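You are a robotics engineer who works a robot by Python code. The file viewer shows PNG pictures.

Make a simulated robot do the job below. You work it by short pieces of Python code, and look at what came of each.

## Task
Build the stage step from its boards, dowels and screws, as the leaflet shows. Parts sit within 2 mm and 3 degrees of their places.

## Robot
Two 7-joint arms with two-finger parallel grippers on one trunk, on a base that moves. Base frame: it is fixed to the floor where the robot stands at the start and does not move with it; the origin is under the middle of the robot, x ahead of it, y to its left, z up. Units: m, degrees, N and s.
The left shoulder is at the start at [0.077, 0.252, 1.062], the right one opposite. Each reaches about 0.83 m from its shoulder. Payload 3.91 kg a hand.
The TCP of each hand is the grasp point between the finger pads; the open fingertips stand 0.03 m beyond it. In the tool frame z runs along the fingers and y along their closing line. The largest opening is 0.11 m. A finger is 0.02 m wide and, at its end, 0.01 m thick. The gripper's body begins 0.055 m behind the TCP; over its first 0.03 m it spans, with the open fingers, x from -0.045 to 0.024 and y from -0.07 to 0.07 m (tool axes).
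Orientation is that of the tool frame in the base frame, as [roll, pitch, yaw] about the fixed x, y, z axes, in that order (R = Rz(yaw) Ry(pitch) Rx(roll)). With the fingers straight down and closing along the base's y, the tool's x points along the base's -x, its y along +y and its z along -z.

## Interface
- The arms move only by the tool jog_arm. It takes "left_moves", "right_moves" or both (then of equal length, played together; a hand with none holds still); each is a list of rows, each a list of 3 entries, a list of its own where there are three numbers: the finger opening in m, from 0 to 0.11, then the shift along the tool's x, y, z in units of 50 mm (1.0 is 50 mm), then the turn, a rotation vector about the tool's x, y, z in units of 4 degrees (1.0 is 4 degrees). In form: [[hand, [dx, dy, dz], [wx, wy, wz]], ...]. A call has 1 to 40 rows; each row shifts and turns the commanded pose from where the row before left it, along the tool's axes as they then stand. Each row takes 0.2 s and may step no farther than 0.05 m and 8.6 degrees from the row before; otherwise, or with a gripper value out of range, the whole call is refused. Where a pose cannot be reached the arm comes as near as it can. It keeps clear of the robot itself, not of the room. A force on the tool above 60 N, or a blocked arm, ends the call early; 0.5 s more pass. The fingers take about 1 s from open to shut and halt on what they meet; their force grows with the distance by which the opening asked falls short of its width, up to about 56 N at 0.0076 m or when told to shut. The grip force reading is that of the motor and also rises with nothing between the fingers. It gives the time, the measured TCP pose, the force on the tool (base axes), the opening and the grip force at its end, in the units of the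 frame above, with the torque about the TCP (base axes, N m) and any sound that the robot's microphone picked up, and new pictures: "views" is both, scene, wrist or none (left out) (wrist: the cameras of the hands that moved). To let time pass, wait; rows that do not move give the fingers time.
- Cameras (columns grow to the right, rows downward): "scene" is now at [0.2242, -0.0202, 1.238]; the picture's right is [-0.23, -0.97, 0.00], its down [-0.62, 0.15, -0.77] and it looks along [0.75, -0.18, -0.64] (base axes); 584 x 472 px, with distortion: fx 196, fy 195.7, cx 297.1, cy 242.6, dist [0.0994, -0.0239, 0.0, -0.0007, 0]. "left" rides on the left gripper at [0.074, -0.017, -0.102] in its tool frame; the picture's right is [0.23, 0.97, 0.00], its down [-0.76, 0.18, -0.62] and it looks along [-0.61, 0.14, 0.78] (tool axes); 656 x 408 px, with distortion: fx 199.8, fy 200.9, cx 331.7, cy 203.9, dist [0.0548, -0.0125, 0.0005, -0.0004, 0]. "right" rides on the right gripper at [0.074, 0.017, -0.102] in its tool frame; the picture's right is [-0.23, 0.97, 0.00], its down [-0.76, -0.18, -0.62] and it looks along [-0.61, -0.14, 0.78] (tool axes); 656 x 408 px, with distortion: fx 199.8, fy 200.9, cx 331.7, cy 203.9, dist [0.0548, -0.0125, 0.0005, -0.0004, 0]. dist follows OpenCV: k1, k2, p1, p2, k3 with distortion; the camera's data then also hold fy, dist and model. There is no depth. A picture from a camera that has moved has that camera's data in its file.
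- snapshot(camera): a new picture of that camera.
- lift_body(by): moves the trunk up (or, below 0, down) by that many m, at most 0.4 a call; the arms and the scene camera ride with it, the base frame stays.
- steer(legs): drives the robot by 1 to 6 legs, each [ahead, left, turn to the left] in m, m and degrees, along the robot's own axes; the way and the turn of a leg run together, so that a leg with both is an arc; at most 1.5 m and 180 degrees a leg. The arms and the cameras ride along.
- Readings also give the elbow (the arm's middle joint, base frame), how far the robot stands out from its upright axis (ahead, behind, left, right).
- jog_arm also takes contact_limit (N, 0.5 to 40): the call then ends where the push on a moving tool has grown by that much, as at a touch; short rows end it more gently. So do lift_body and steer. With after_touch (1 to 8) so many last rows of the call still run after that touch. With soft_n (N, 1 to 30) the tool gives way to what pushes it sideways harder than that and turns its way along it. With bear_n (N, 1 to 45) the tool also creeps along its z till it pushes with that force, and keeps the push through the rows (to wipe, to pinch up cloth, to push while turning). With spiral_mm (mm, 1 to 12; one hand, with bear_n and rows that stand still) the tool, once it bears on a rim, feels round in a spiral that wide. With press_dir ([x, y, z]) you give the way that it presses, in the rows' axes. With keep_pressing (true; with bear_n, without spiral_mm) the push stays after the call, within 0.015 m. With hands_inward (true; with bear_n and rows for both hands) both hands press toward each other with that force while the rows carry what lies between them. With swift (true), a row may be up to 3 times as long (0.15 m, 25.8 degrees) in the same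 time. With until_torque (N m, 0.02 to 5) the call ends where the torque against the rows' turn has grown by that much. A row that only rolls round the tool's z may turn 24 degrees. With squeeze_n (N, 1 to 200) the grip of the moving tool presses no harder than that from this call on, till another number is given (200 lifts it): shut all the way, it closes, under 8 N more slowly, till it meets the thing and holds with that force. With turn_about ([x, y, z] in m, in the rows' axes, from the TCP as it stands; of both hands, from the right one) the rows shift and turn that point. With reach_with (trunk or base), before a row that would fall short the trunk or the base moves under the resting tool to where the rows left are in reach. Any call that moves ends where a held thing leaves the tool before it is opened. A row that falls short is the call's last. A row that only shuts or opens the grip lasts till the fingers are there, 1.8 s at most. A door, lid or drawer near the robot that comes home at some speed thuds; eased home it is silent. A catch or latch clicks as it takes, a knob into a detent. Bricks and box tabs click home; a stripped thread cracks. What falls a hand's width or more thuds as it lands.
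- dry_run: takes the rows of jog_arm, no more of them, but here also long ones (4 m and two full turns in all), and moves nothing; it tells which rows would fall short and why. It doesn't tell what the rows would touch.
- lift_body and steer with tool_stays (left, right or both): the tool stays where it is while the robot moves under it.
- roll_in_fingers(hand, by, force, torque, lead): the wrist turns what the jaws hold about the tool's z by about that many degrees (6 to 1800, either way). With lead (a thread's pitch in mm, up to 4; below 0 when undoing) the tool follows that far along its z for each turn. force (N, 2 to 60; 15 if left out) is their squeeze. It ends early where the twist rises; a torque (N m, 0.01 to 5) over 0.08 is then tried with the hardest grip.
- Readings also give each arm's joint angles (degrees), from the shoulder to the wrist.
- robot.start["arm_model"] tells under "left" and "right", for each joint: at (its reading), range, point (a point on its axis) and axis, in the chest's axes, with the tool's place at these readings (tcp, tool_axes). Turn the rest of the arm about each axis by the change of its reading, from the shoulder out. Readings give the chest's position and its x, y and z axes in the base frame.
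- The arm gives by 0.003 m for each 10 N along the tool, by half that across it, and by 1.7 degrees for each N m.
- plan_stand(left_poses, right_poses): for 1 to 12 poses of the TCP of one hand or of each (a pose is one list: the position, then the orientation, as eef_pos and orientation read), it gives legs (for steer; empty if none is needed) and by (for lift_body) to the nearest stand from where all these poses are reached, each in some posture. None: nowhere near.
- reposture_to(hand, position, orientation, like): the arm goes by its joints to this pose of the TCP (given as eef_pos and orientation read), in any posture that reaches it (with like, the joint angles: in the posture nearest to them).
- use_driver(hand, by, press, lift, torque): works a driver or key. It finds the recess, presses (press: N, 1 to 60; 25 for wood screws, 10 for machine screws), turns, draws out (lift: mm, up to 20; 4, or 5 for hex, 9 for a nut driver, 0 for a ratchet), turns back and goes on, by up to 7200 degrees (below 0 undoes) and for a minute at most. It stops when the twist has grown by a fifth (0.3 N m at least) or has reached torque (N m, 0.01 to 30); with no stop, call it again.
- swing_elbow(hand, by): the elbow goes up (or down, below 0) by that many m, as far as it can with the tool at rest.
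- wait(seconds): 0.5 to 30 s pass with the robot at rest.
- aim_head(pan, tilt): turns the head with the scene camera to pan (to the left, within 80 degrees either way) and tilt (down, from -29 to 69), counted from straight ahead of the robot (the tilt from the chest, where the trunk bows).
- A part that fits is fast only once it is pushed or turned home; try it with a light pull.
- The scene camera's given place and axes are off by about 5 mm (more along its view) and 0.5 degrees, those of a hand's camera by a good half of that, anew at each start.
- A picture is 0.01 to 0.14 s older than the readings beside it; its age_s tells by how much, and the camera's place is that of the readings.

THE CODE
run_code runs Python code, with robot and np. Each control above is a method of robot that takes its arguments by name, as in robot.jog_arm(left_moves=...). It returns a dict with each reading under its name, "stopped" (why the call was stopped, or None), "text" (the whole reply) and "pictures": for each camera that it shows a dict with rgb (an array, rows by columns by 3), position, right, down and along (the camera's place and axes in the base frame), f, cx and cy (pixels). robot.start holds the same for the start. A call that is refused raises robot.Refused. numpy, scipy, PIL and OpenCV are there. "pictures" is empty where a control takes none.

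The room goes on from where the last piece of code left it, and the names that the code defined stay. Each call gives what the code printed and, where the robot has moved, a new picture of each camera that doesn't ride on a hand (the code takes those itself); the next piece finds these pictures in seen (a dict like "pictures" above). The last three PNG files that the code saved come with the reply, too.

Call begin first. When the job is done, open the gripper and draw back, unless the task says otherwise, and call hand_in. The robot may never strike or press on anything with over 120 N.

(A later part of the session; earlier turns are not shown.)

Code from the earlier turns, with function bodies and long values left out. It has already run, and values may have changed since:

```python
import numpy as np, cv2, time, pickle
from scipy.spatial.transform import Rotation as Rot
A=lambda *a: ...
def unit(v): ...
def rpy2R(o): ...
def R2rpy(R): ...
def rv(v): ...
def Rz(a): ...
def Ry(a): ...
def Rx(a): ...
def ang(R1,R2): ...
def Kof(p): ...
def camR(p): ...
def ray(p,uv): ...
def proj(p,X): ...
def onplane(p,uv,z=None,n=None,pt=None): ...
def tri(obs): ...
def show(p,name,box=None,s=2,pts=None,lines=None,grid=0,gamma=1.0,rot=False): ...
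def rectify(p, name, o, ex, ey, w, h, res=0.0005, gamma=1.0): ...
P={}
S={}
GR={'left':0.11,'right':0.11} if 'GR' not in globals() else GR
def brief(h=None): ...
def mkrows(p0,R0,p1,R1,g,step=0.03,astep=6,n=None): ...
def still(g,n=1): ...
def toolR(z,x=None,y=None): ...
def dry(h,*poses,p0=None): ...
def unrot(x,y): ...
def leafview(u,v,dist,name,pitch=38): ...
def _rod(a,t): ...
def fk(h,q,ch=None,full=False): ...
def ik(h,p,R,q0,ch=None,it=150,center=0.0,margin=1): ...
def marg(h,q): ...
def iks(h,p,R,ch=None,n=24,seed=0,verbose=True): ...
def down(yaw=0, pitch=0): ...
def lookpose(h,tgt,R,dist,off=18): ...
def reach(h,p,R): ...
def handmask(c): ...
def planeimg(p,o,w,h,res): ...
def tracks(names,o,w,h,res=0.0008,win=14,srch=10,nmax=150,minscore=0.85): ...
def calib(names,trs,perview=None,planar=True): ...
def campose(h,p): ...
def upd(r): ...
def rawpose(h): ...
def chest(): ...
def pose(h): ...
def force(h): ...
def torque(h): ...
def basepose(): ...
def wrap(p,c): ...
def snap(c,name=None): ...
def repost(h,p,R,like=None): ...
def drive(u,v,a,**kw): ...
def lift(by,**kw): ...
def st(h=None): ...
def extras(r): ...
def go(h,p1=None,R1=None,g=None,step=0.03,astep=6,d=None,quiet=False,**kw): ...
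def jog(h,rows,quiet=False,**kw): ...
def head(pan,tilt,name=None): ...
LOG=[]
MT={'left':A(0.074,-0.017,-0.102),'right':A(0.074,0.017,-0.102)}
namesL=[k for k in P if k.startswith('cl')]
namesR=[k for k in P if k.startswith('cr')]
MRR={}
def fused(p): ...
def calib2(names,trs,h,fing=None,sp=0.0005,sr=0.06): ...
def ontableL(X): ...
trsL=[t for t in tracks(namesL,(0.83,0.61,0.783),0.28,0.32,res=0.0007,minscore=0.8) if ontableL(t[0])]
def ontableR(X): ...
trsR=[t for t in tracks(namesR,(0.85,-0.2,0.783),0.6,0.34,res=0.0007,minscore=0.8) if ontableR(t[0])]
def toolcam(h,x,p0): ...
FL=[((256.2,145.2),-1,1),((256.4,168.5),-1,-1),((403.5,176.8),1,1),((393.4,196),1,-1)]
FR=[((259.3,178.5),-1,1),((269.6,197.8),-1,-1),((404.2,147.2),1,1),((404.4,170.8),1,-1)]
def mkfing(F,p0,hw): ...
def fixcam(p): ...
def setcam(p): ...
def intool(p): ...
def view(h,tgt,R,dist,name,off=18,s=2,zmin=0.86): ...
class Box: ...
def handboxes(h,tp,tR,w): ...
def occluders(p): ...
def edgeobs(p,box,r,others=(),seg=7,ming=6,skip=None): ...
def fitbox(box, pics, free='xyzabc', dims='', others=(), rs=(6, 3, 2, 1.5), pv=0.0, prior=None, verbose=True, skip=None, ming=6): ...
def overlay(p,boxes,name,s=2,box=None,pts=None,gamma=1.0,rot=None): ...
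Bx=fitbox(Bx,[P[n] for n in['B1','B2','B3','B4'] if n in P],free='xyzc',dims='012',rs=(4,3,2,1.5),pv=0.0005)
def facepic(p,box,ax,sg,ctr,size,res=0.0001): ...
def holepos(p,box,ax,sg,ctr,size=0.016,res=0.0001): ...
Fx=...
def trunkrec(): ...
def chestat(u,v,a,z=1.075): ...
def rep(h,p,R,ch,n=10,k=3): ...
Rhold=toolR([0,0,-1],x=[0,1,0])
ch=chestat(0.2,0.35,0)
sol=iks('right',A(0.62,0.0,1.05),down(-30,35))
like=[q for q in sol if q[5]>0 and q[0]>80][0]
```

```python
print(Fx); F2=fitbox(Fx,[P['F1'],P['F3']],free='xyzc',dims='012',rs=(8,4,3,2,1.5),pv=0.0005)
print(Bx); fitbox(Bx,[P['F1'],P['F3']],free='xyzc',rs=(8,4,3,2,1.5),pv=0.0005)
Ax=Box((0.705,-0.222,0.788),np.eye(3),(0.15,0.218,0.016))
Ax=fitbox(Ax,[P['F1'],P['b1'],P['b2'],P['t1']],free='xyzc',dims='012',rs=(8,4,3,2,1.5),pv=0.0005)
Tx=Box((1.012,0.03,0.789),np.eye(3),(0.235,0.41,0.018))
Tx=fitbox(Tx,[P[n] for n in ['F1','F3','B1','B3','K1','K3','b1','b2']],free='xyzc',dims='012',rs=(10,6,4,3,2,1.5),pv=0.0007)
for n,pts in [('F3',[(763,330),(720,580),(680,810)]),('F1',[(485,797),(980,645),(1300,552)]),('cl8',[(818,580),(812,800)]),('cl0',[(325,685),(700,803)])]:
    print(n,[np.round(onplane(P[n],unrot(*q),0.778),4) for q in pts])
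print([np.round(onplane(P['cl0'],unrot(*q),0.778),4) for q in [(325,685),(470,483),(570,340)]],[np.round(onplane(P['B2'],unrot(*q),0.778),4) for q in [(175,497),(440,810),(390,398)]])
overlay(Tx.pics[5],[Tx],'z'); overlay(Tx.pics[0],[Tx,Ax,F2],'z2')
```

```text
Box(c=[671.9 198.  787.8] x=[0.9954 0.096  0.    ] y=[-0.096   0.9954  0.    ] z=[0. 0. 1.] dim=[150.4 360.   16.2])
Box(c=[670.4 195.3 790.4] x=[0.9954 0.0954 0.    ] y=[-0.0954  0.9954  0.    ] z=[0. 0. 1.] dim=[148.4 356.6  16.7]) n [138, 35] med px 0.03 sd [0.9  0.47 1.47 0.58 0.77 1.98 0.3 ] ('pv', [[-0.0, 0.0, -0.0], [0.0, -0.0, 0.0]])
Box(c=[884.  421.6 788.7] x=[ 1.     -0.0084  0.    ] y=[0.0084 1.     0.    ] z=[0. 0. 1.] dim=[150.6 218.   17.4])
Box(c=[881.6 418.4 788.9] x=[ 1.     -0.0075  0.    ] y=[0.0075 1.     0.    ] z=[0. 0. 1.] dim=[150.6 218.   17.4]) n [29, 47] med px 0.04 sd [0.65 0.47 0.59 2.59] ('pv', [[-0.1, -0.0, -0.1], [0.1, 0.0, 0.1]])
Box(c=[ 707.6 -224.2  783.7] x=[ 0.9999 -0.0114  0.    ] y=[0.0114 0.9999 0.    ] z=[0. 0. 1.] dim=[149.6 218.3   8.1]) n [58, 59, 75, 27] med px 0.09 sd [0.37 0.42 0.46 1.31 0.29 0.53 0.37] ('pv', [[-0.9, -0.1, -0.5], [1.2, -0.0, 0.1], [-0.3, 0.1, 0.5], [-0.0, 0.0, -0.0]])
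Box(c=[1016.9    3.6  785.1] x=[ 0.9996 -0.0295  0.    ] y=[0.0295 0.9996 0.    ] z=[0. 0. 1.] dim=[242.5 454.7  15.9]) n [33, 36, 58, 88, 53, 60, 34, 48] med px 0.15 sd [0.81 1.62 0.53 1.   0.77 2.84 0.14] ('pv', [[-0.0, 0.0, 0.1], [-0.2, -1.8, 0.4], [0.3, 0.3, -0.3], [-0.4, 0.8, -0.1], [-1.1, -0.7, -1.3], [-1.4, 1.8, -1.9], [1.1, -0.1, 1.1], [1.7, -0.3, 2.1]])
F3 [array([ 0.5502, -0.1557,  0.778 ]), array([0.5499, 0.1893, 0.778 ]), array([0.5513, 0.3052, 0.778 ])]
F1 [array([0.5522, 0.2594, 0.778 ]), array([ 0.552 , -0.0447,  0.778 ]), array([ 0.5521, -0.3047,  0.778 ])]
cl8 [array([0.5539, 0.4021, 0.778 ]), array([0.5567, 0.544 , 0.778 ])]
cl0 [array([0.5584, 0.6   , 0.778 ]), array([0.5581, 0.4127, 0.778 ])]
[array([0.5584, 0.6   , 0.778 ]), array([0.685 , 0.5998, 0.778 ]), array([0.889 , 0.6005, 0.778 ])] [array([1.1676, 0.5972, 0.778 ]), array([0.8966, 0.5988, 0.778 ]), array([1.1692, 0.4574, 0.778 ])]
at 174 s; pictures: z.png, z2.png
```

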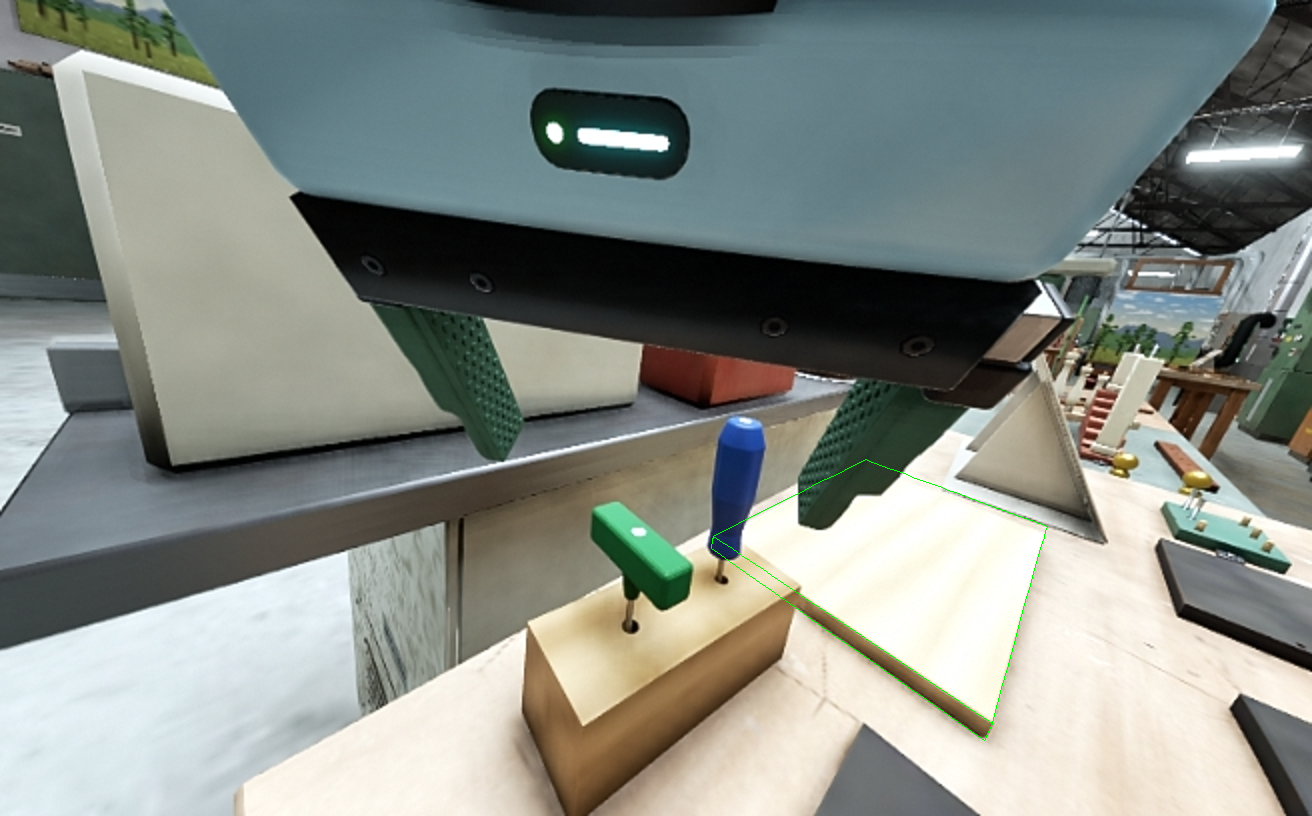

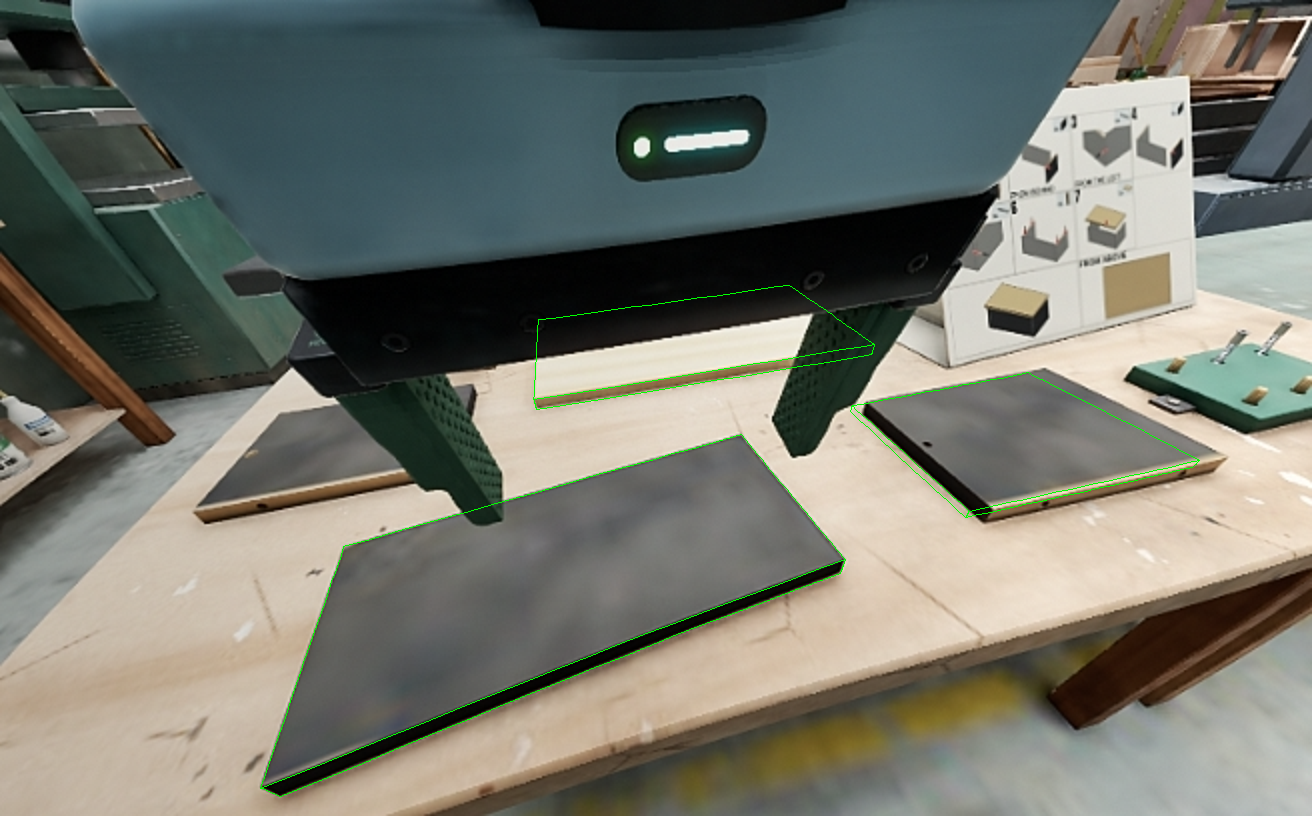

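```python
Fx=Box(F2.c,F2.R,(0.15,0.36,0.016))
Fx=fitbox(Fx,[P['F1'],P['F3']],free='xyzc',rs=(4,3,2,1.5),pv=0.0005)
yaw=np.degrees(np.arctan2(Fx.R[1,0],Fx.R[0,0]))
ph=Fx.pt(0.075+0.010+0.008,0,0); ph[2]=0.815
go('right',ph+A(0,0,0.06),down(yaw))
go('right',ph,down(yaw),step=0.01,contact_limit=5)
p=snap('right','h1'); show(p,'z',rot=True)
```

```text
Box(c=[671.7 195.1 788.4] x=[0.9954 0.0953 0.    ] y=[-0.0953  0.9954  0.    ] z=[0. 0. 1.] dim=[150. 360.  16.]) n [138, 35] med px 0.12 sd [0.41 0.47 0.45 0.63] ('pv', [[-0.4, -0.3, 0.1], [0.4, 0.3, -0.1]])
right at [0.7664 0.2049 0.8758] err [2.1 1.  0.8] 0.2deg F [-0.1  0.3 -0.3] w 0.1097 q [122, 20, -90, 62, -90, 90, -143] 
right at [0.762  0.2039 0.8139] err [-2.3 -0.1 -1.1] 0.3deg F [-0.1  0.1  0.5] w 0.1097 q [117, 20, -91, 63, -93, 85, -142]
at 180 s; pictures: scene, z.png
```

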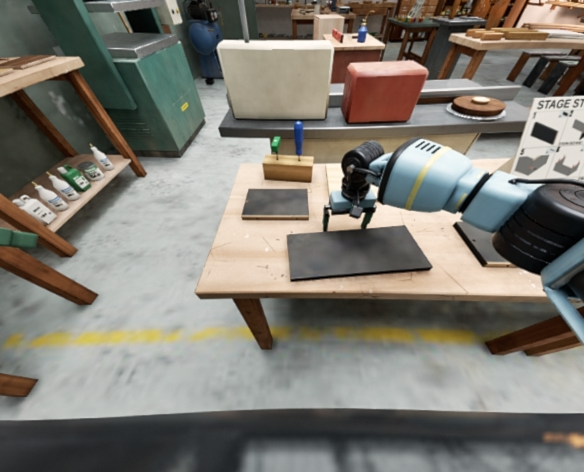

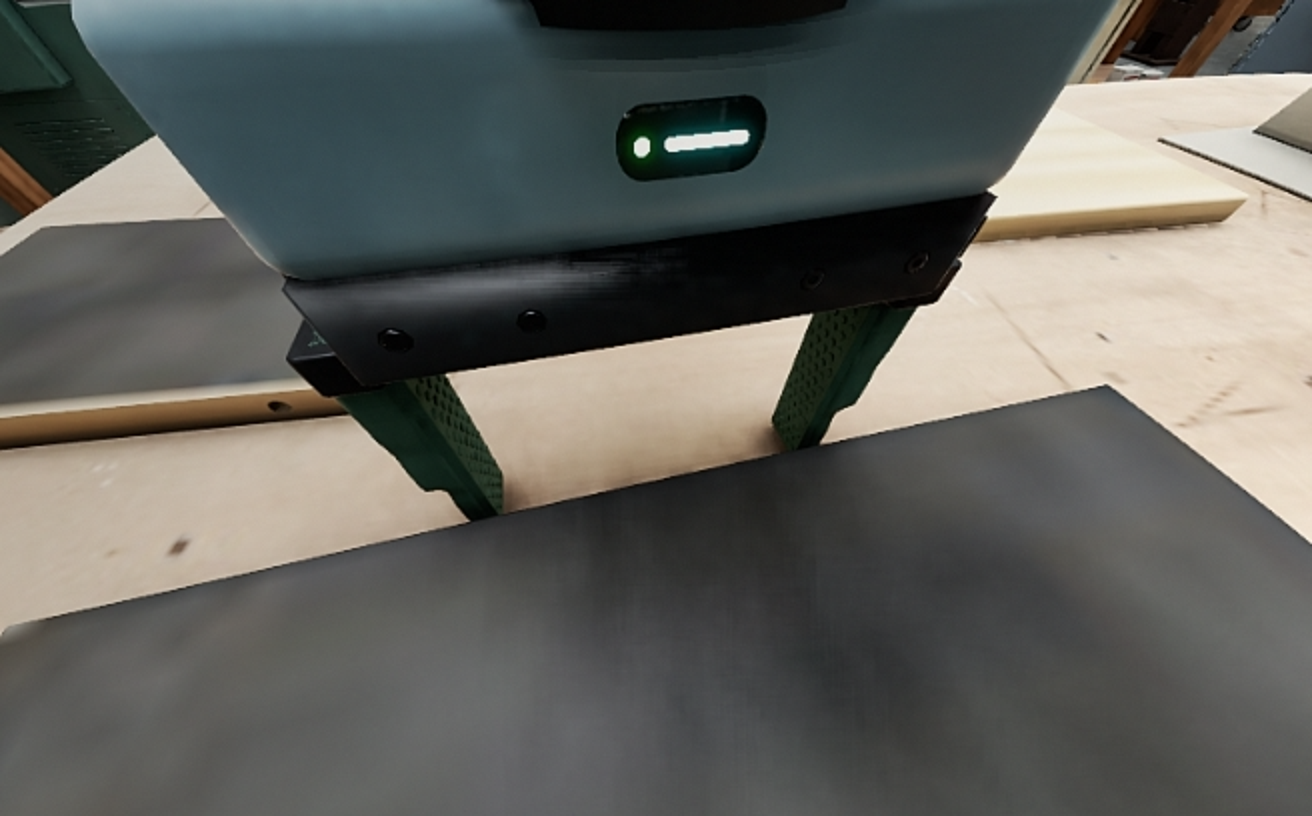

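```python
go('right',(0.70,0.197,0.814),down(0),step=0.004,astep=0.5,contact_limit=15)
st('right')
go('right',(0.6645,0.197,0.814),down(0),step=0.003,contact_limit=15)
st('right')
go('right',d=(0.008,0,0),step=0.004)
go('right',(0.62,0.19,0.93),down(0,0))
view('right',(0.56,0.19,0.79),down(-20,10),0.32,'F4',s=0)
Fx=Box((0.579,0.197,0.788),np.eye(3),Fx.dim)
Fx=fitbox(Fx,[P['F4']],free='xyzc',rs=(10,6,4,3,2,1.5)); overlay(P['F4'],[Fx],'z')
```

```text
right at [0.6999 0.1972 0.8149] err [-0.1  0.2  0.9] 0.5deg F [ 0.6 -0.6  0.1] w 0.1097 q [116, 30, -92, 84, -95, 85, -125] 
right p [0.6999 0.1972 0.8149] x [-1.    -0.005 -0.005] z [ 0.005  0.004 -1.   ] F [ 0.6 -0.6  0.1] T [ 0.03 -0.    0.07] w 0.1097 gf 0.1 q [116, 30, -92, 84, -95, 85, -125] elb [ 0.5  -0.04  1.03]
right at [0.6626 0.1961 0.8108] err [-1.9 -0.9 -3.2] 0.2deg F [ 0.8  0.2 -1.1] w 0.1097 q [116, 34, -93, 94, -95, 84, -119] 
right p [0.6626 0.1961 0.8108] x [-1.    -0.     0.003] z [-0.003 -0.002 -1.   ] F [ 0.8  0.2 -1.1] T [-0.01  0.01 -0.01] w 0.1097 gf 0.1 q [116, 34, -93, 94, -95, 84, -119] elb [ 0.49 -0.05  1.04]
right at [0.6721 0.1963 0.8106] err [ 1.5  0.1 -0.2] 0.1deg F [-0.  -0.6 -0.1] w 0.1097 q [116, 33, -93, 91, -95, 84, -121] 
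right at [0.6202 0.1921 0.93  ] err [0.2 2.1 0. ] 0.3deg F [ 0.8  0.  -0.7] w 0.1097 q [128, 38, -88, 105, -84, 95, -113] 
right at [0.4965 0.1914 0.9864] err [-1.6 -3.   1.4] 0.4deg F [-0.5  0.2 -0.3] w 0.1097 q [138, 44, -83, 134, -79, 98, -69] 
Box(c=[576.6 194.6 788.8] x=[ 1.     -0.0022  0.    ] y=[0.0022 1.     0.    ] z=[0. 0. 1.] dim=[150. 360.  16.]) n [117] med px 0.17 sd [0.13 0.17 0.27 0.89]
at 191 s; pictures: scene, z.png
```

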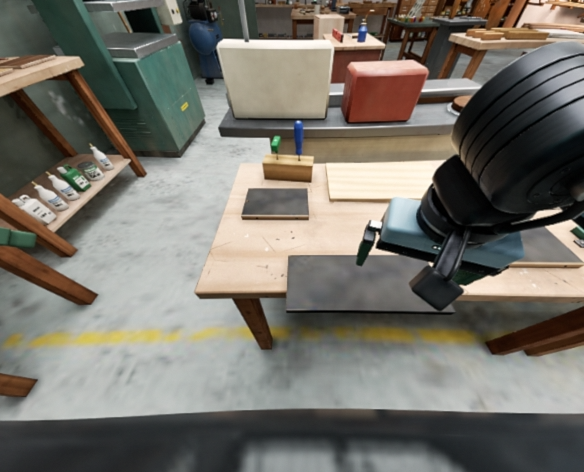

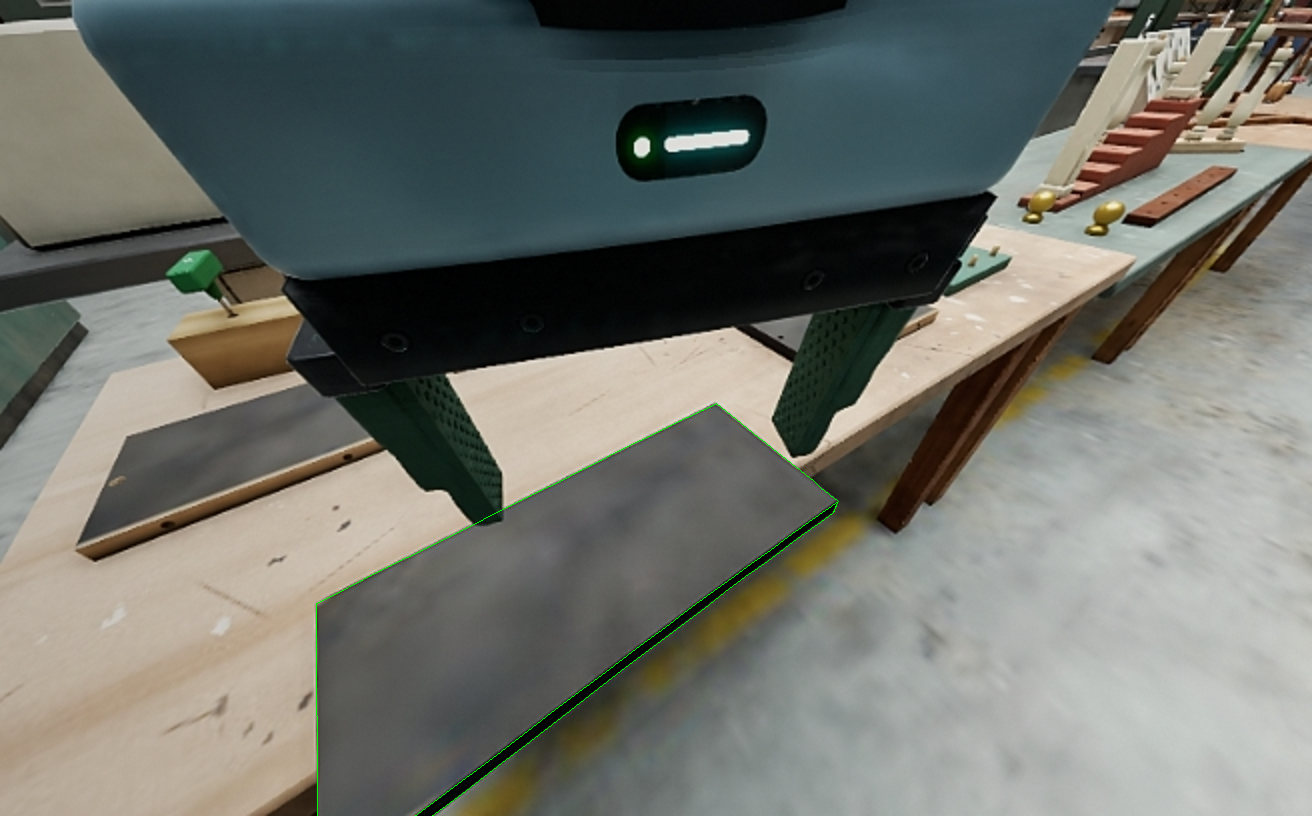

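```python
def prop(p,R,rows):
    p=p.copy(); R=R.copy()
    for g,d,w in rows:
        p=p+R@(A(d)*0.05); R=R@rv(A(w)*4)
    return p,R
p,R=pose('right'); rng=np.random.default_rng(1)
for i in range(10):
    p1=A(0.56,0.12,0.99)+rng.uniform(-1,1,3)*(0.04 if i<5 else 0.003)*A(1,1,0.6); R1=down(-30+rng.uniform(-20,20)*(i<5),10+rng.uniform(-10,10)*(i<5))
    rows=mkrows(p,R,p1,R1,0.11); jog('right',rows+still(0.11,2*(i%2)),quiet=True); p,R=prop(p,R,rows)
    pr,Rr=rawpose('right'); pf,Rf=fk('right',S['right_joint angles']); q=snap('right')
    Rc=q['raw'][1]@MRR['right'].T; pc=q['raw'][0]-Rc@MT['right']
    print(i,'tcp',np.round((pr-p)*1000,1),'fk',np.round((pf-p)*1000,1),'cam',np.round((pc-p)*1000,1),'rot',np.round(Rot.from_matrix(Rr@R.T).as_rotvec(degrees=True),2))
```

```text
0 tcp [ 1.   1.  -2.6] fk [ 0.8  2.7 -3.1] cam [-0.   1.8  0.4] rot [ 0.28 -0.12  0.19]
1 tcp [ 1.3  2.4 -2. ] fk [ 0.2  2.2 -2.5] cam [ 0.2  1.7 -0.6] rot [0.25 0.04 0.02]
2 tcp [ 1.8  0.8 -1.6] fk [ 1.5  0.9 -2.6] cam [0.8 0.2 0.3] rot [ 0.15  0.12 -0.13]
3 tcp [ 1.5  2.2 -2.5] fk [ 1.9  2.4 -2.1] cam [ 0.4  1.6 -1.5] rot [ 0.19 -0.24  0.09]
4 tcp [ 1.2  2.1 -1.5] fk [ 1.1  2.4 -1.3] cam [1.2 0.3 1.1] rot [-0.12 -0.15  0.34]
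5 tcp [ 1.5  0.3 -0.9] fk [ 2.7 -0.  -2.7] cam [0.7 1.1 0.4] rot [ 0.29 -0.28  0.37]
6 tcp [ 1.3  1.4 -0.2] fk [ 2.3 -0.1 -2.6] cam [1.  1.3 0.9] rot [ 0.21 -0.23  0.55]
7 tcp [-0.1  1.4 -0.1] fk [ 1.9  0.9 -1.7] cam [-0.1  3.4  0.7] rot [ 0.12 -0.18  0.53]
8 tcp [ 2.3  1.  -1.1] fk [ 2.5 -0.8 -2.7] cam [ 1.8 -0.1  1.7] rot [ 0.12 -0.18  0.53]
9 tcp [ 2.3 -0.2 -2.6] fk [ 2.7 -0.6 -3. ] cam [0.6 0.7 0.1] rot [ 0.21 -0.23  0.55]
at 201 s; pictures: scene
```

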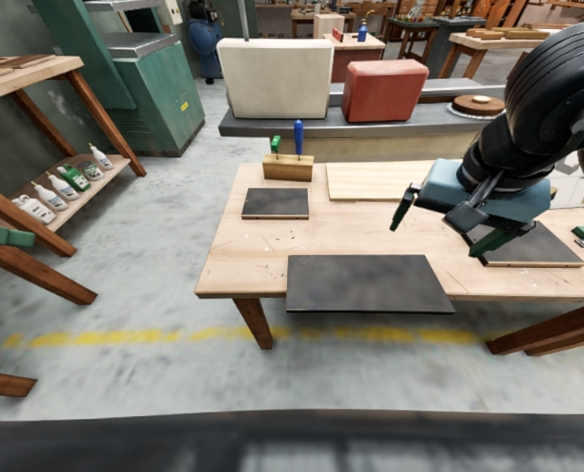

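```python
lib8=r'''
EST={}
def meas(h):
    p,R=rawpose(h); pf,Rf=fk(h,S[h+'_joint angles'])
    return (0.6*p+0.4*pf if np.linalg.norm(p-pf)<0.004 else p), R
def pose(h):
    m,R=meas(h); key=tuple(S[h+'_eef_pos'])
    if h in EST and np.linalg.norm(EST[h][0]-m)<0.003: return EST[h][0].copy(),R
    return m,R
def prop(p,R,rows):
    p=p.copy(); R=R.copy()
    for g,d,w in rows:
        p=p+R@(A(d)*0.05); R=R@rv(A(w)*4)
    return p,R
def track(h,p0,R0,rows,r,kw):
    m,R=meas(h); p,Rp=prop(p0,R0,rows)
    plain=not r['stopped'] and not any(k in kw for k in('bear_n','soft_n','turn_about')) and np.linalg.norm(m-p)<0.003
    k=1 if not plain else 0.35 if np.linalg.norm(p-p0)<0.02 and ang(R0,Rp)<3 else 0.6
    EST[h]=(p+k*(m-p),R)
def jog(h,rows,quiet=False,**kw):
    p0,R0=pose(h)
    r=robot.jog_arm(**{h+'_moves':rows},**kw); upd(r); GR[h]=rows[-1][0]; track(h,p0,R0,rows,r,kw)
    if not quiet or r['stopped']: print('  jog',h,'stopped:',r['stopped'],extras(r) or '')
    return r
def grip(h,g,n=1,**kw):
    r=jog(h,still(g,n),quiet=True,**kw); print('grip',h,S[h+'_gripper_width'],S[h+'_finger_force'],'F',np.round(force(h),1),'T',np.round(torque(h),2),extras(r) or ''); return r
def rest(t=1.0):
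    r=upd(robot.wait(seconds=t)); e=extras(r)
    if e: print('wait',e)
    return r
def fine(h,p1,R1=None,tol=0.0005,n=2,**kw):
    go(h,p1,R1,quiet=True,**kw)
    for i in range(n):
        p,R=pose(h)
        if np.linalg.norm(p-p1)<tol and (R1 is None or ang(R,R1)<0.15): break
        go(h,p1,R1,quiet=True,**{k:v for k,v in kw.items() if k in('g','contact_limit')})
    p,R=pose(h); print(h,'fine',p,'err',np.round((p-p1)*1000,1),'%.2fdeg'%(ang(R,R1) if R1 is not None else 0),'F',np.round(force(h),1),'q',np.round(S[h+'_joint angles']).astype(int).tolist())
_drive=drive if '_drive' not in globals() else _drive
def drive(*a,**k):
    EST.clear(); return _drive(*a,**k)
'''
open('lib8.py','w').write(lib8); exec(lib8)
go('right',(0.58,0.15,0.98),down(-80,10))
drive(-0.08,0.38,0)
Rp=toolR([1,0,0],x=[0,1,0])
Rmid=toolR([1,0,-1],x=[0,1,0])
dry('right',((0.40,0.19,0.90),Rmid),((0.43,0.195,0.79),Rp),((0.515,0.195,0.788),Rp))
```

```text
right at [0.5786 0.1536 0.9812] err [-1.4  3.6  1.2] 0.4deg F [-1.2 -1.3  0.4] w 0.1097 q [139, 42, -92, 114, -79, 102, -28] 
drive None [-0.0733  0.3785  0.3   ] {}
10 right hand would fall short: row 6, 7, 8, 9, 10 (row 6: joint 5 at its end (1 is at the shoulder); short by 0.026 m and 11.0 degrees; another posture of the arm reaches the last pose; with reach_with the robot looks for a place from which the rows are in reach)
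at 205 s; pictures: scene
```

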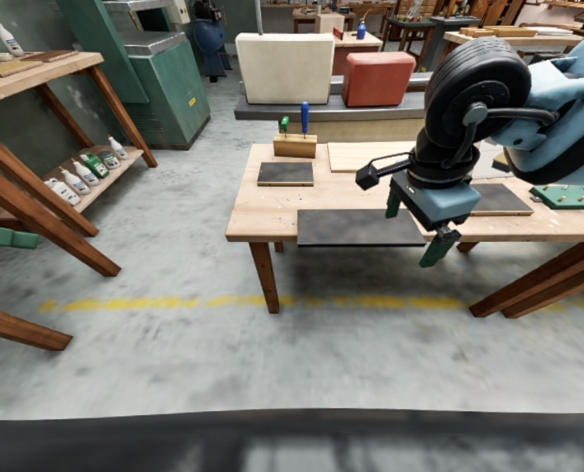

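```python
Rp=toolR([1,0,0],x=[0,-1,0]); Rmid=toolR([1,0,-1],x=[0,-1,0])
sol=iks('right',A(0.40,0.12,0.98),Rmid)
like=[q for q in sol if q[5]<0 and q[0]>70][0]
repost('right',(0.40,0.12,0.98),Rmid,like)
dry('right',((0.42,0.19,0.86),Rp),((0.43,0.195,0.79),Rp),((0.515,0.195,0.788),Rp))
```

```text
right [117, 67, -72, 142, 55, -87, -17] marg 2 elbow [ 0.16 -0.17  1.06]
    right [85, 56, -36, 142, 49, -103, -29] marg 2 elbow [ 0.18 -0.13  0.96]
    right [96, 62, -49, 142, -127, 96, 157] marg 2 elbow [ 0.17 -0.15  1.  ]
    right [12, 140, 19, 142, -126, 43, -165] marg 2 elbow [ 0.12 -0.08  1.3 ]
    right [-8, 119, 46, 142, 58, -65, -2] marg 2 elbow [ 0.14 -0.15  1.19]
    right [-30, 113, 71, 142, -122, 75, 171] marg 1 elbow [ 0.15 -0.17  1.13]
repost right None [0.3999 0.1203 0.9795] deg 0.24 [116, 67, -71, 142, 55, -87, -17] {}
8 right hand would fall short: row 1, 2, 3, 4, 5, 6 (row 1: joint 4 at its end (1 is at the shoulder); short by 0.022 m and 7.0 degrees; another posture of the arm reaches the last pose; with reach_with the robot looks for a place from which the rows are in reach)
at 211 s; pictures: scene
```

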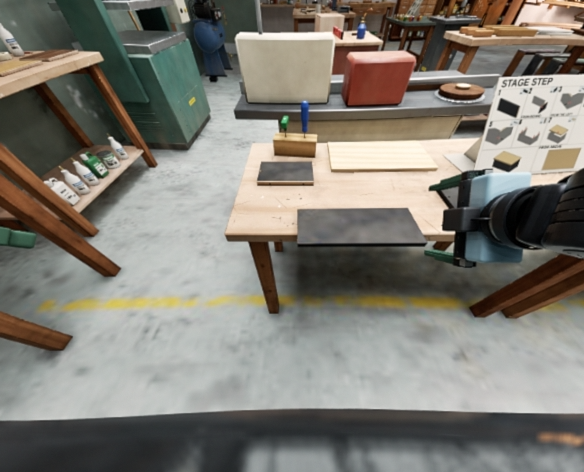

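```python
drive(-0.21,0.36,0)
dry('right',((0.40,0.14,0.93),Rmid),((0.43,0.19,0.86),Rp),((0.44,0.195,0.79),Rp),((0.515,0.195,0.788),Rp))
go('right',(0.40,0.14,0.93),Rmid); go('right',(0.43,0.19,0.86),Rp,g=0.07)
p=snap('right','F5')
go('right',(0.44,0.195,0.80),Rp)
p=snap('right','F6'); st('right')
F2=fitbox(Fx,[P['F5'],P['F6']],free='xyzc',rs=(8,4,3,2,1.5),pv=0.0005)
overlay(F2.pics[0],[F2],'z',rot=False); overlay(F2.pics[1],[F2],'z2',rot=False)
```

```text
drive None [-0.215   0.3565  0.3   ] {}
11 every row is in reach
right at [0.3995 0.1407 0.9288] err [-0.5  0.7 -1.2] 0.1deg F [ 0.7  0.  -0.3] w 0.1097 q [111, 49, -76, 114, 45, -78, -24] 
right at [0.43   0.1908 0.8601] err [0.  0.8 0.1] 0.4deg F [-0.4 -0.5 -0.7] w 0.07 q [90, 40, -85, 106, -32, -68, 9] 
right at [0.44   0.1945 0.8   ] err [-0.  -0.5 -0. ] 0.1deg F [-0.6  0.6  0.6] w 0.07 q [86, 36, -87, 96, -39, -65, 16] 
right p [0.44   0.1945 0.8   ] x [-0.    -1.     0.002] z [ 1.    -0.    -0.002] F [-0.6  0.6  0.6] T [-0.04 -0.04 -0.01] w 0.07 gf 0.1 q [86, 36, -87, 96, -39, -65, 16] elb [ 0.1  -0.06  0.89]
Box(c=[570.7 199.2 791. ] x=[ 1. -0.  0.] y=[0. 1. 0.] z=[0. 0. 1.] dim=[150. 360.  16.]) n [60, 58] med px 0.17 sd [ 1.08 48.96  0.37  8.48] ('pv', [[0.1, -0.0, -2.0], [-0.1, 0.0, 2.0]])
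at 217 s; pictures: scene, z.png, z2.png
```

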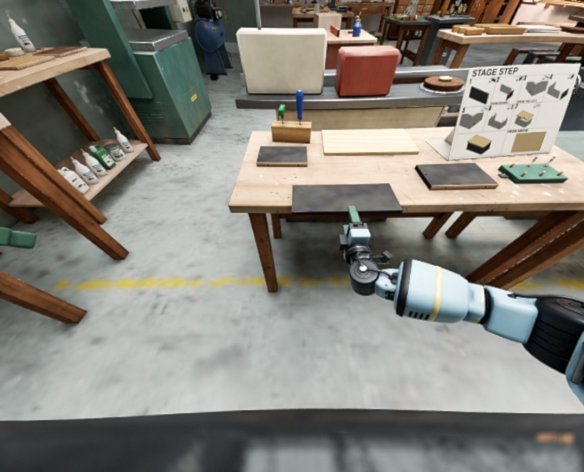

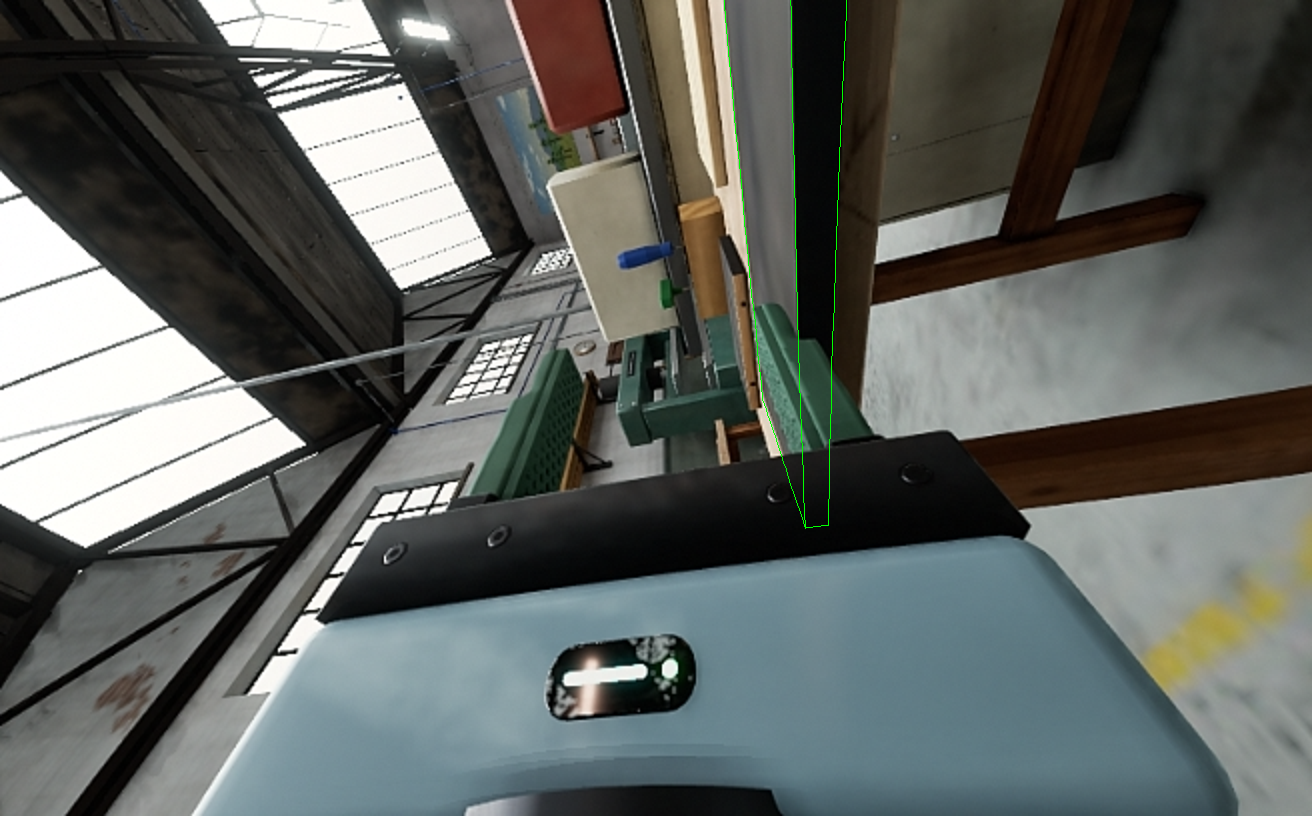

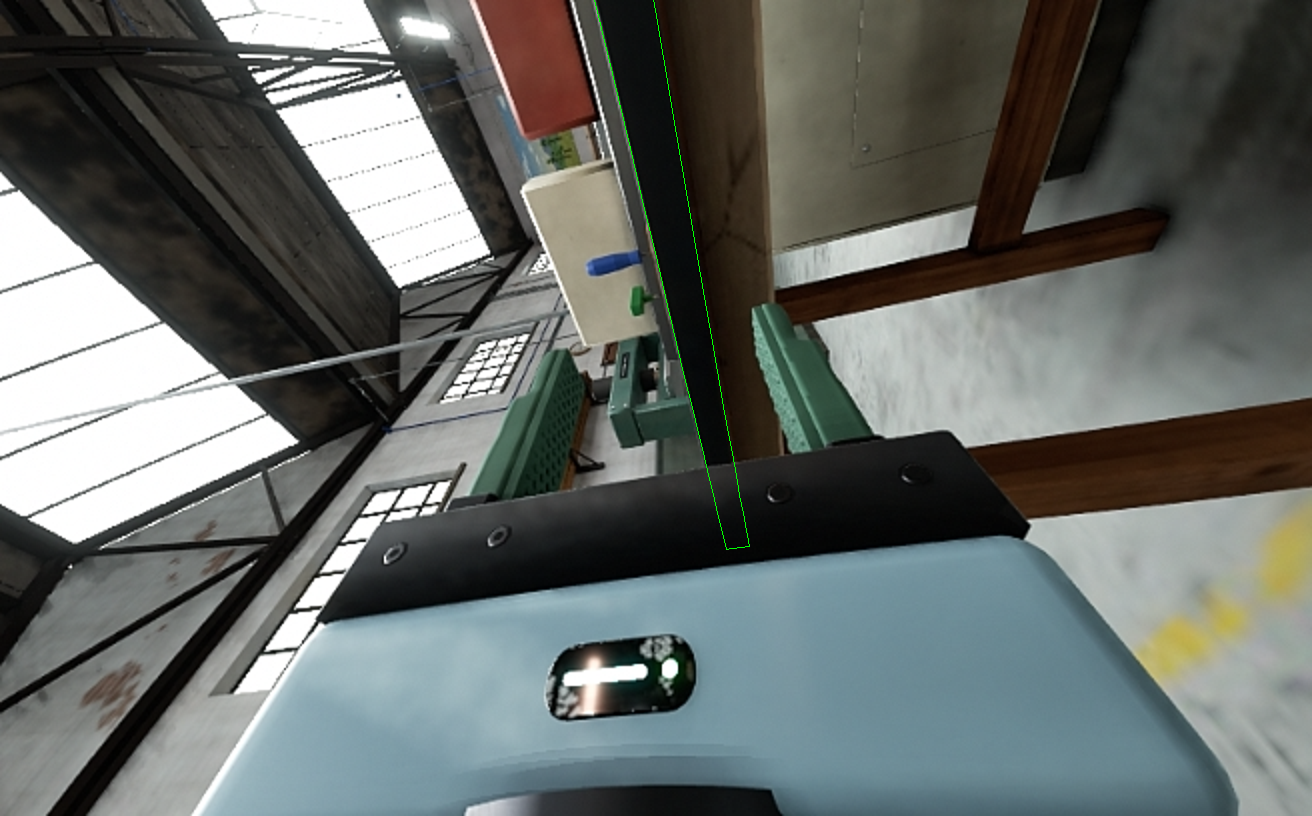

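```python
for du in (-0.008,0,0.008):
    b=Fx.copy(); b.c[0]+=du; b.c[2]=0.788
    F2=fitbox(b,[P['F5'],P['F6']],free='xz',rs=(6,4,3,2,1.5),pv=0.0007)
p=snap('scene','s2')
b=fitbox(Fx,[p],free='xyc',rs=(4,3,2,1.5))
for n in ['F5','F6']:
    q=P[n]; print(q['tp'],q['tool'][0],q['fk'][0],q['raw'][0]-q['tR']@MT['right'])
```

```text
Box(c=[569.4 194.6 791.1] x=[ 1.     -0.0022  0.    ] y=[0.0022 1.     0.    ] z=[0. 0. 1.] dim=[150. 360.  16.]) n [61, 56] med px 0.12 sd [0.94 0.5 ] ('pv', [[0.1, -0.0, -2.3], [-0.1, 0.0, 2.3]])
Box(c=[569.4 194.6 791.1] x=[ 1.     -0.0022  0.    ] y=[0.0022 1.     0.    ] z=[0. 0. 1.] dim=[150. 360.  16.]) n [61, 56] med px 0.12 sd [0.94 0.5 ] ('pv', [[0.1, -0.0, -2.3], [-0.1, 0.0, 2.3]])
Box(c=[569.4 194.6 791.1] x=[ 1.     -0.0022  0.    ] y=[0.0022 1.     0.    ] z=[0. 0. 1.] dim=[150. 360.  16.]) n [61, 56] med px 0.12 sd [0.94 0.5 ] ('pv', [[0.1, -0.0, -2.3], [-0.1, 0.0, 2.3]])
Box(c=[575.8 205.4 788.8] x=[0.9999 0.0139 0.    ] y=[-0.0139  0.9999  0.    ] z=[0. 0. 1.] dim=[150. 360.  16.]) n [42] med px 0.13 sd [0.59 1.03 5.65] 
[0.4284 0.1918 0.8608] [0.4296 0.1923 0.86  ] [0.4307 0.1901 0.8603] [0.4272 0.1913 0.8617]
[0.4385 0.1951 0.8007] [0.4398 0.1943 0.8   ] [0.44   0.194  0.7999] [0.4372 0.1958 0.8014]
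at 217 s; pictures: none, as the robot has not moved
```

```python
GIV={}
for h in ('left','right'):
    L=[p for p in LOG if p['cam']==h]+([P[n] for n in namesR] if h=='right' else [])
    D=np.array([p['tool'][1].T@(p['raw'][0]-p['tool'][0]) for p in L]); GIV[h]=D.mean(0); print(h,len(L),D.mean(0)*1000,D.std(0)*1000)
    L=[p for p in L if 'fk' in p]
    D=np.array([(p['fk'][0]-p['tool'][0]) for p in L]); print('  fk-tcp',D.mean(0)*1000,D.std(0)*1000)
def fused(p):
    h=p['cam']; t,R=p['raw']; tp,tR=p['tool']
    Rt=Rot.from_matrix([tR,R@MRR[h].T]).mean().as_matrix()
    return 0.5*(tp+t-Rt@GIV[h]),Rt
xL=calib2(namesL,trsL,'left',mkfing(FL,P['cl0'],0.055)); xR=calib2(namesR,trsR,'right',mkfing(FR,P['cr0'],0.05485))
MOUNT={h:(MT[h]+x[:3],Rot.from_rotvec(x[3:6]).as_matrix()@MRR[h]) for h,x in (('left',xL),('right',xR))}
for p in P.values(): fixcam(p)
b=Fx.copy(); b.c[2]=0.788
F2=fitbox(b,[P['F5'],P['F6']],free='xz',dims='2',rs=(6,4,3,2,1.5),pv=0.0007)
```

```text
left 21 [  74.153   -16.8211 -102.255 ] [0.9208 0.8031 0.9161]
  fk-tcp [ 0.209  -0.1433  0.0326] [0.7343 0.8585 0.9889]
right 26 [  74.2431   16.8551 -103.9112] [1.0585 1.1363 0.7476]
  fk-tcp [ 0.5306 -0.1969 -0.4164] [0.8363 1.0911 1.0067]
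left mount mm [ 1.9775  0.3138 -1.2557] +- [0.2542 0.2176 0.6146] deg [ 0.0133 -0.2029  0.1998] +- [0.0332 0.0261 0.084 ] z 0.7794714517689403 +- 0.0004986668897717957 median res mm 0.13648854293899637 875
 per view rms [0.4977 0.4341 0.3974] [0.0257 0.0205 0.0511]
right mount mm [ 3.286   1.2362 -1.9453] +- [0.3023 0.2663 0.6751] deg [-0.2118 -0.2991  0.1545] +- [0.0477 0.0478 0.1151] z 0.7809699991626726 +- 0.0006300692854854026 median res mm 0.10278584430308849 495
 per view rms [0.333  0.3362 0.6508] [0.0342 0.0206 0.0562]
Box(c=[574.4 194.6 790.5] x=[ 1.     -0.0022  0.    ] y=[0.0022 1.     0.    ] z=[0. 0. 1.] dim=[150.  360.   16.6]) n [59, 57] med px 0.13 sd [1.88 0.54 0.22] ('pv', [[0.3, -0.0, -1.6], [-0.3, 0.0, 1.6]])
at 217 s; pictures: none, as the robot has not moved
```

```python
go('right',(0.455,0.197,0.789),Rp,g=0.05)
fine('right',A(0.508,0.197,0.789),Rp,step=0.005,contact_limit=3)
p=snap('right','F7'); st('right')
b=Fx.copy(); b.c[2]=0.788
F2=fitbox(b,[P['F5'],P['F6'],P['F7']],free='xz',dims='2',rs=(10,6,4,3,2,1.5),pv=0.0007)
overlay(F2.pics[2],[F2],'z',rot=False)
```

```text
right at [0.4544 0.1971 0.7896] err [-0.6  0.1  0.6] 0.5deg F [ 1.1  0.  -0.4] w 0.0501 q [86, 33, -87, 91, -40, -63, 18] 
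right fine [0.5083 0.197  0.789 ] err [ 0.3 -0.   0. ] 0.28deg F [ 0.3 -1.   0.7] q [89, 28, -86, 77, -40, -55, 22]
right p [0.5083 0.197  0.789 ] x [ 0.003 -1.     0.003] z [ 1.     0.003 -0.   ] F [ 0.3 -1.   0.7] T [ 0.01 -0.03  0.02] w 0.0501 gf 0.1 q [89, 28, -86, 77, -40, -55, 22] elb [ 0.13 -0.02  0.89]
Box(c=[577.4 194.6 790. ] x=[ 1.     -0.0022  0.    ] y=[0.0022 1.     0.    ] z=[0. 0. 1.] dim=[150.  360.   16.9]) n [60, 59, 84] med px 0.13 sd [1.46 0.41 0.2 ] ('pv', [[0.4, -0.0, -1.3], [-0.2, 0.0, 1.0], [-0.2, 0.0, 0.3]])
at 221 s; pictures: scene, z.png
```

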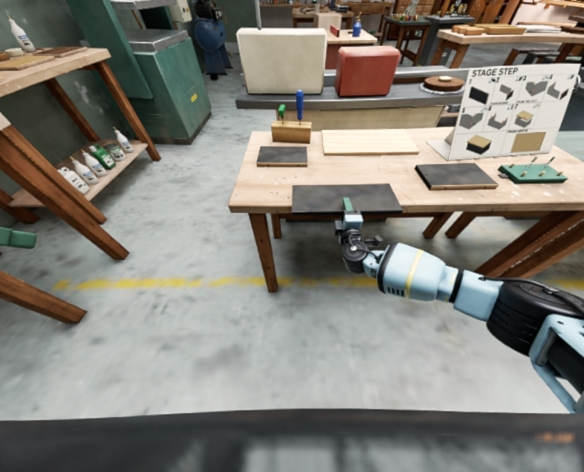

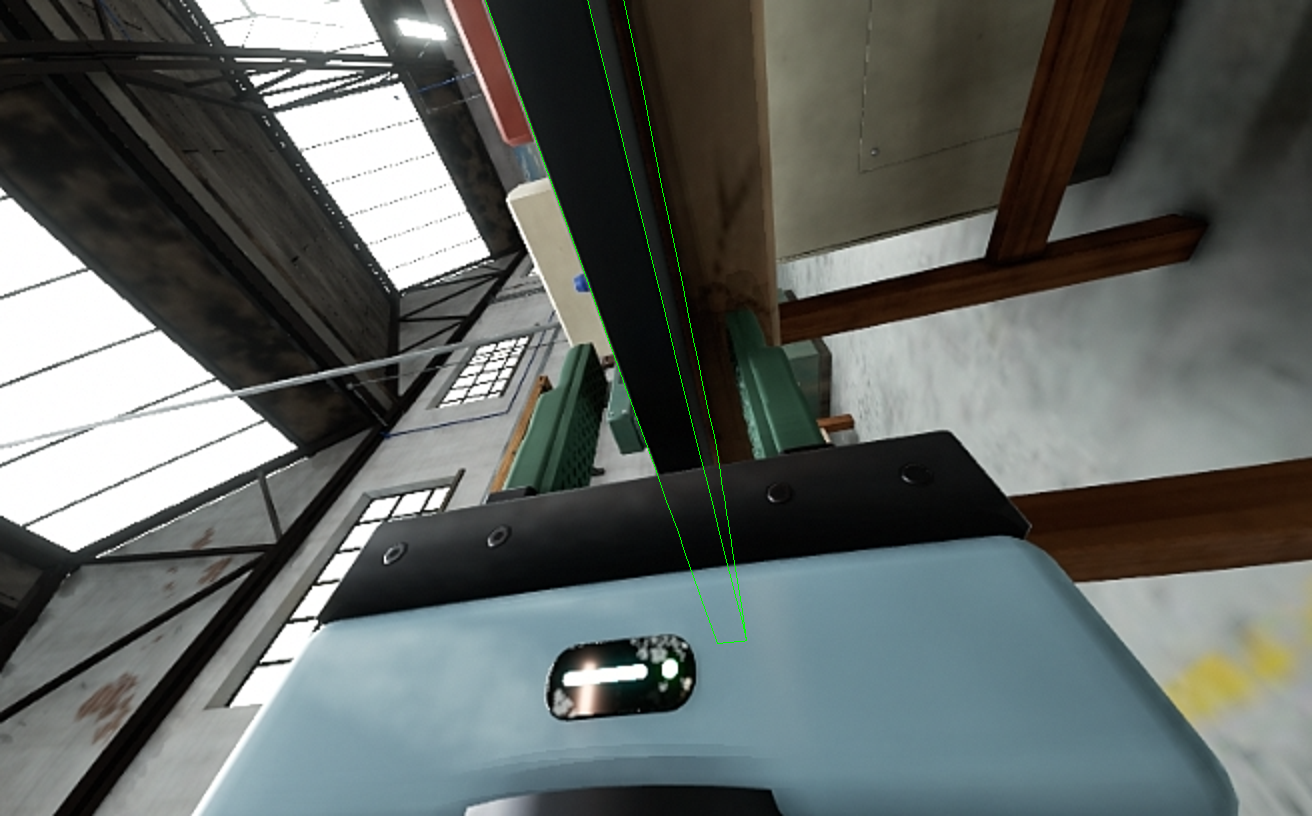

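```python
go('right',(0.516,0.197,0.7892),Rp,step=0.003,contact_limit=3)
grip('right',0.026)
grip('right',0.0,squeeze_n=4); rest(0.5); st('right')
grip('right',0.0,squeeze_n=15); rest(0.5); st('right')
grip('right',0.0,squeeze_n=200); rest(0.5); st('right')
go('right',d=(0,0,0.02),step=0.004); rest(1); st('right')
p=snap('right','F8'); show(p,'z')
```

```text
right at [0.5157 0.1969 0.7893] err [-0.3 -0.1  0.1] 0.2deg F [-0.8  0.4 -0.2] w 0.0501 q [89, 27, -86, 76, -40, -54, 22] 
grip right 0.0257 0.0 F [-0.1  0.1 -1.1] T [ 0.01 -0.01  0.02] {'left_mean force': [0.04, -0.01, -0.22], 'right_mean force': [0.15, 0.26, 0.15]}
grip right 0.0181 10.6 F [-0.1  0.3 -0.6] T [ 0.1   0.02 -0.03] {'left_mean force': [0.25, -0.01, 0.03], 'right_mean force': [-0.24, -0.05, 0.1]}
wait {'left_mean force': [-0.09, 0.3, 0.2], 'right_mean force': [0.15, -0.02, 0.35]}
right p [0.5153 0.197  0.7895] x [-0.    -1.     0.002] z [1.    0.    0.002] F [ 0.   0.6 -0.7] T [0.05 0.01 0.  ] w 0.0178 gf 5.1 q [89, 27, -86, 76, -40, -54, 22] elb [ 0.13 -0.02  0.9 ]
grip right 0.0181 16.3 F [-0.   0.1  0.8] T [0.01 0.08 0.05] {'left_mean force': [0.18, 0.2, -0.19], 'right_mean force': [0.02, 0.02, -0.02]}
wait {'left_mean force': [-0.01, 0.41, 0.11], 'right_mean force': [-0.37, 0.28, 0.28]}
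right p [0.5152 0.1969 0.7895] x [-0.    -1.     0.002] z [1.    0.    0.002] F [-0.5 -0.4  0.2] T [0.01 0.11 0.1 ] w 0.0181 gf 16.9 q [89, 27, -86, 76, -40, -54, 22] elb [ 0.13 -0.02  0.9 ]
grip right 0.018 55.9 F [-0.3 -0.1  0.2] T [0.   0.17 0.21] {'left_mean force': [-0.4, 0.19, 0.09], 'right_mean force': [0.18, -0.23, 0.16]}
wait {'left_mean force': [-0.11, -0.15, -0.3], 'right_mean force': [-0.14, 0.66, 0.41]}
right p [0.5152 0.197  0.7896] x [-0.    -1.     0.002] z [1.    0.    0.002] F [0.9 0.6 0.1] T [-0.04  0.11 -0.19] w 0.018 gf 55.6 q [89, 27, -86, 76, -40, -54, 22] elb [ 0.13 -0.02  0.9 ]
right at [0.5156 0.1973 0.8093] err [ 0.5  0.3 -0.3] 0.1deg F [ 0.5  0.1 -6.2] w 0.018 q [90, 28, -85, 79, -38, -54, 19] 
wait {'left_mean force': [0.11, -0.06, -0.24], 'right_mean force': [0.15, 0.39, -6.44]}
right p [0.5156 0.1973 0.8093] x [-0.    -1.    -0.002] z [ 1.    -0.     0.002] F [ 0.   0.6 -6.5] T [ 0.02  0.4  -0.03] w 0.018 gf 55.6 q [90, 28, -85, 78, -38, -54, 19] elb [ 0.13 -0.02  0.9 ]
at 229 s; pictures: scene, z.png
```

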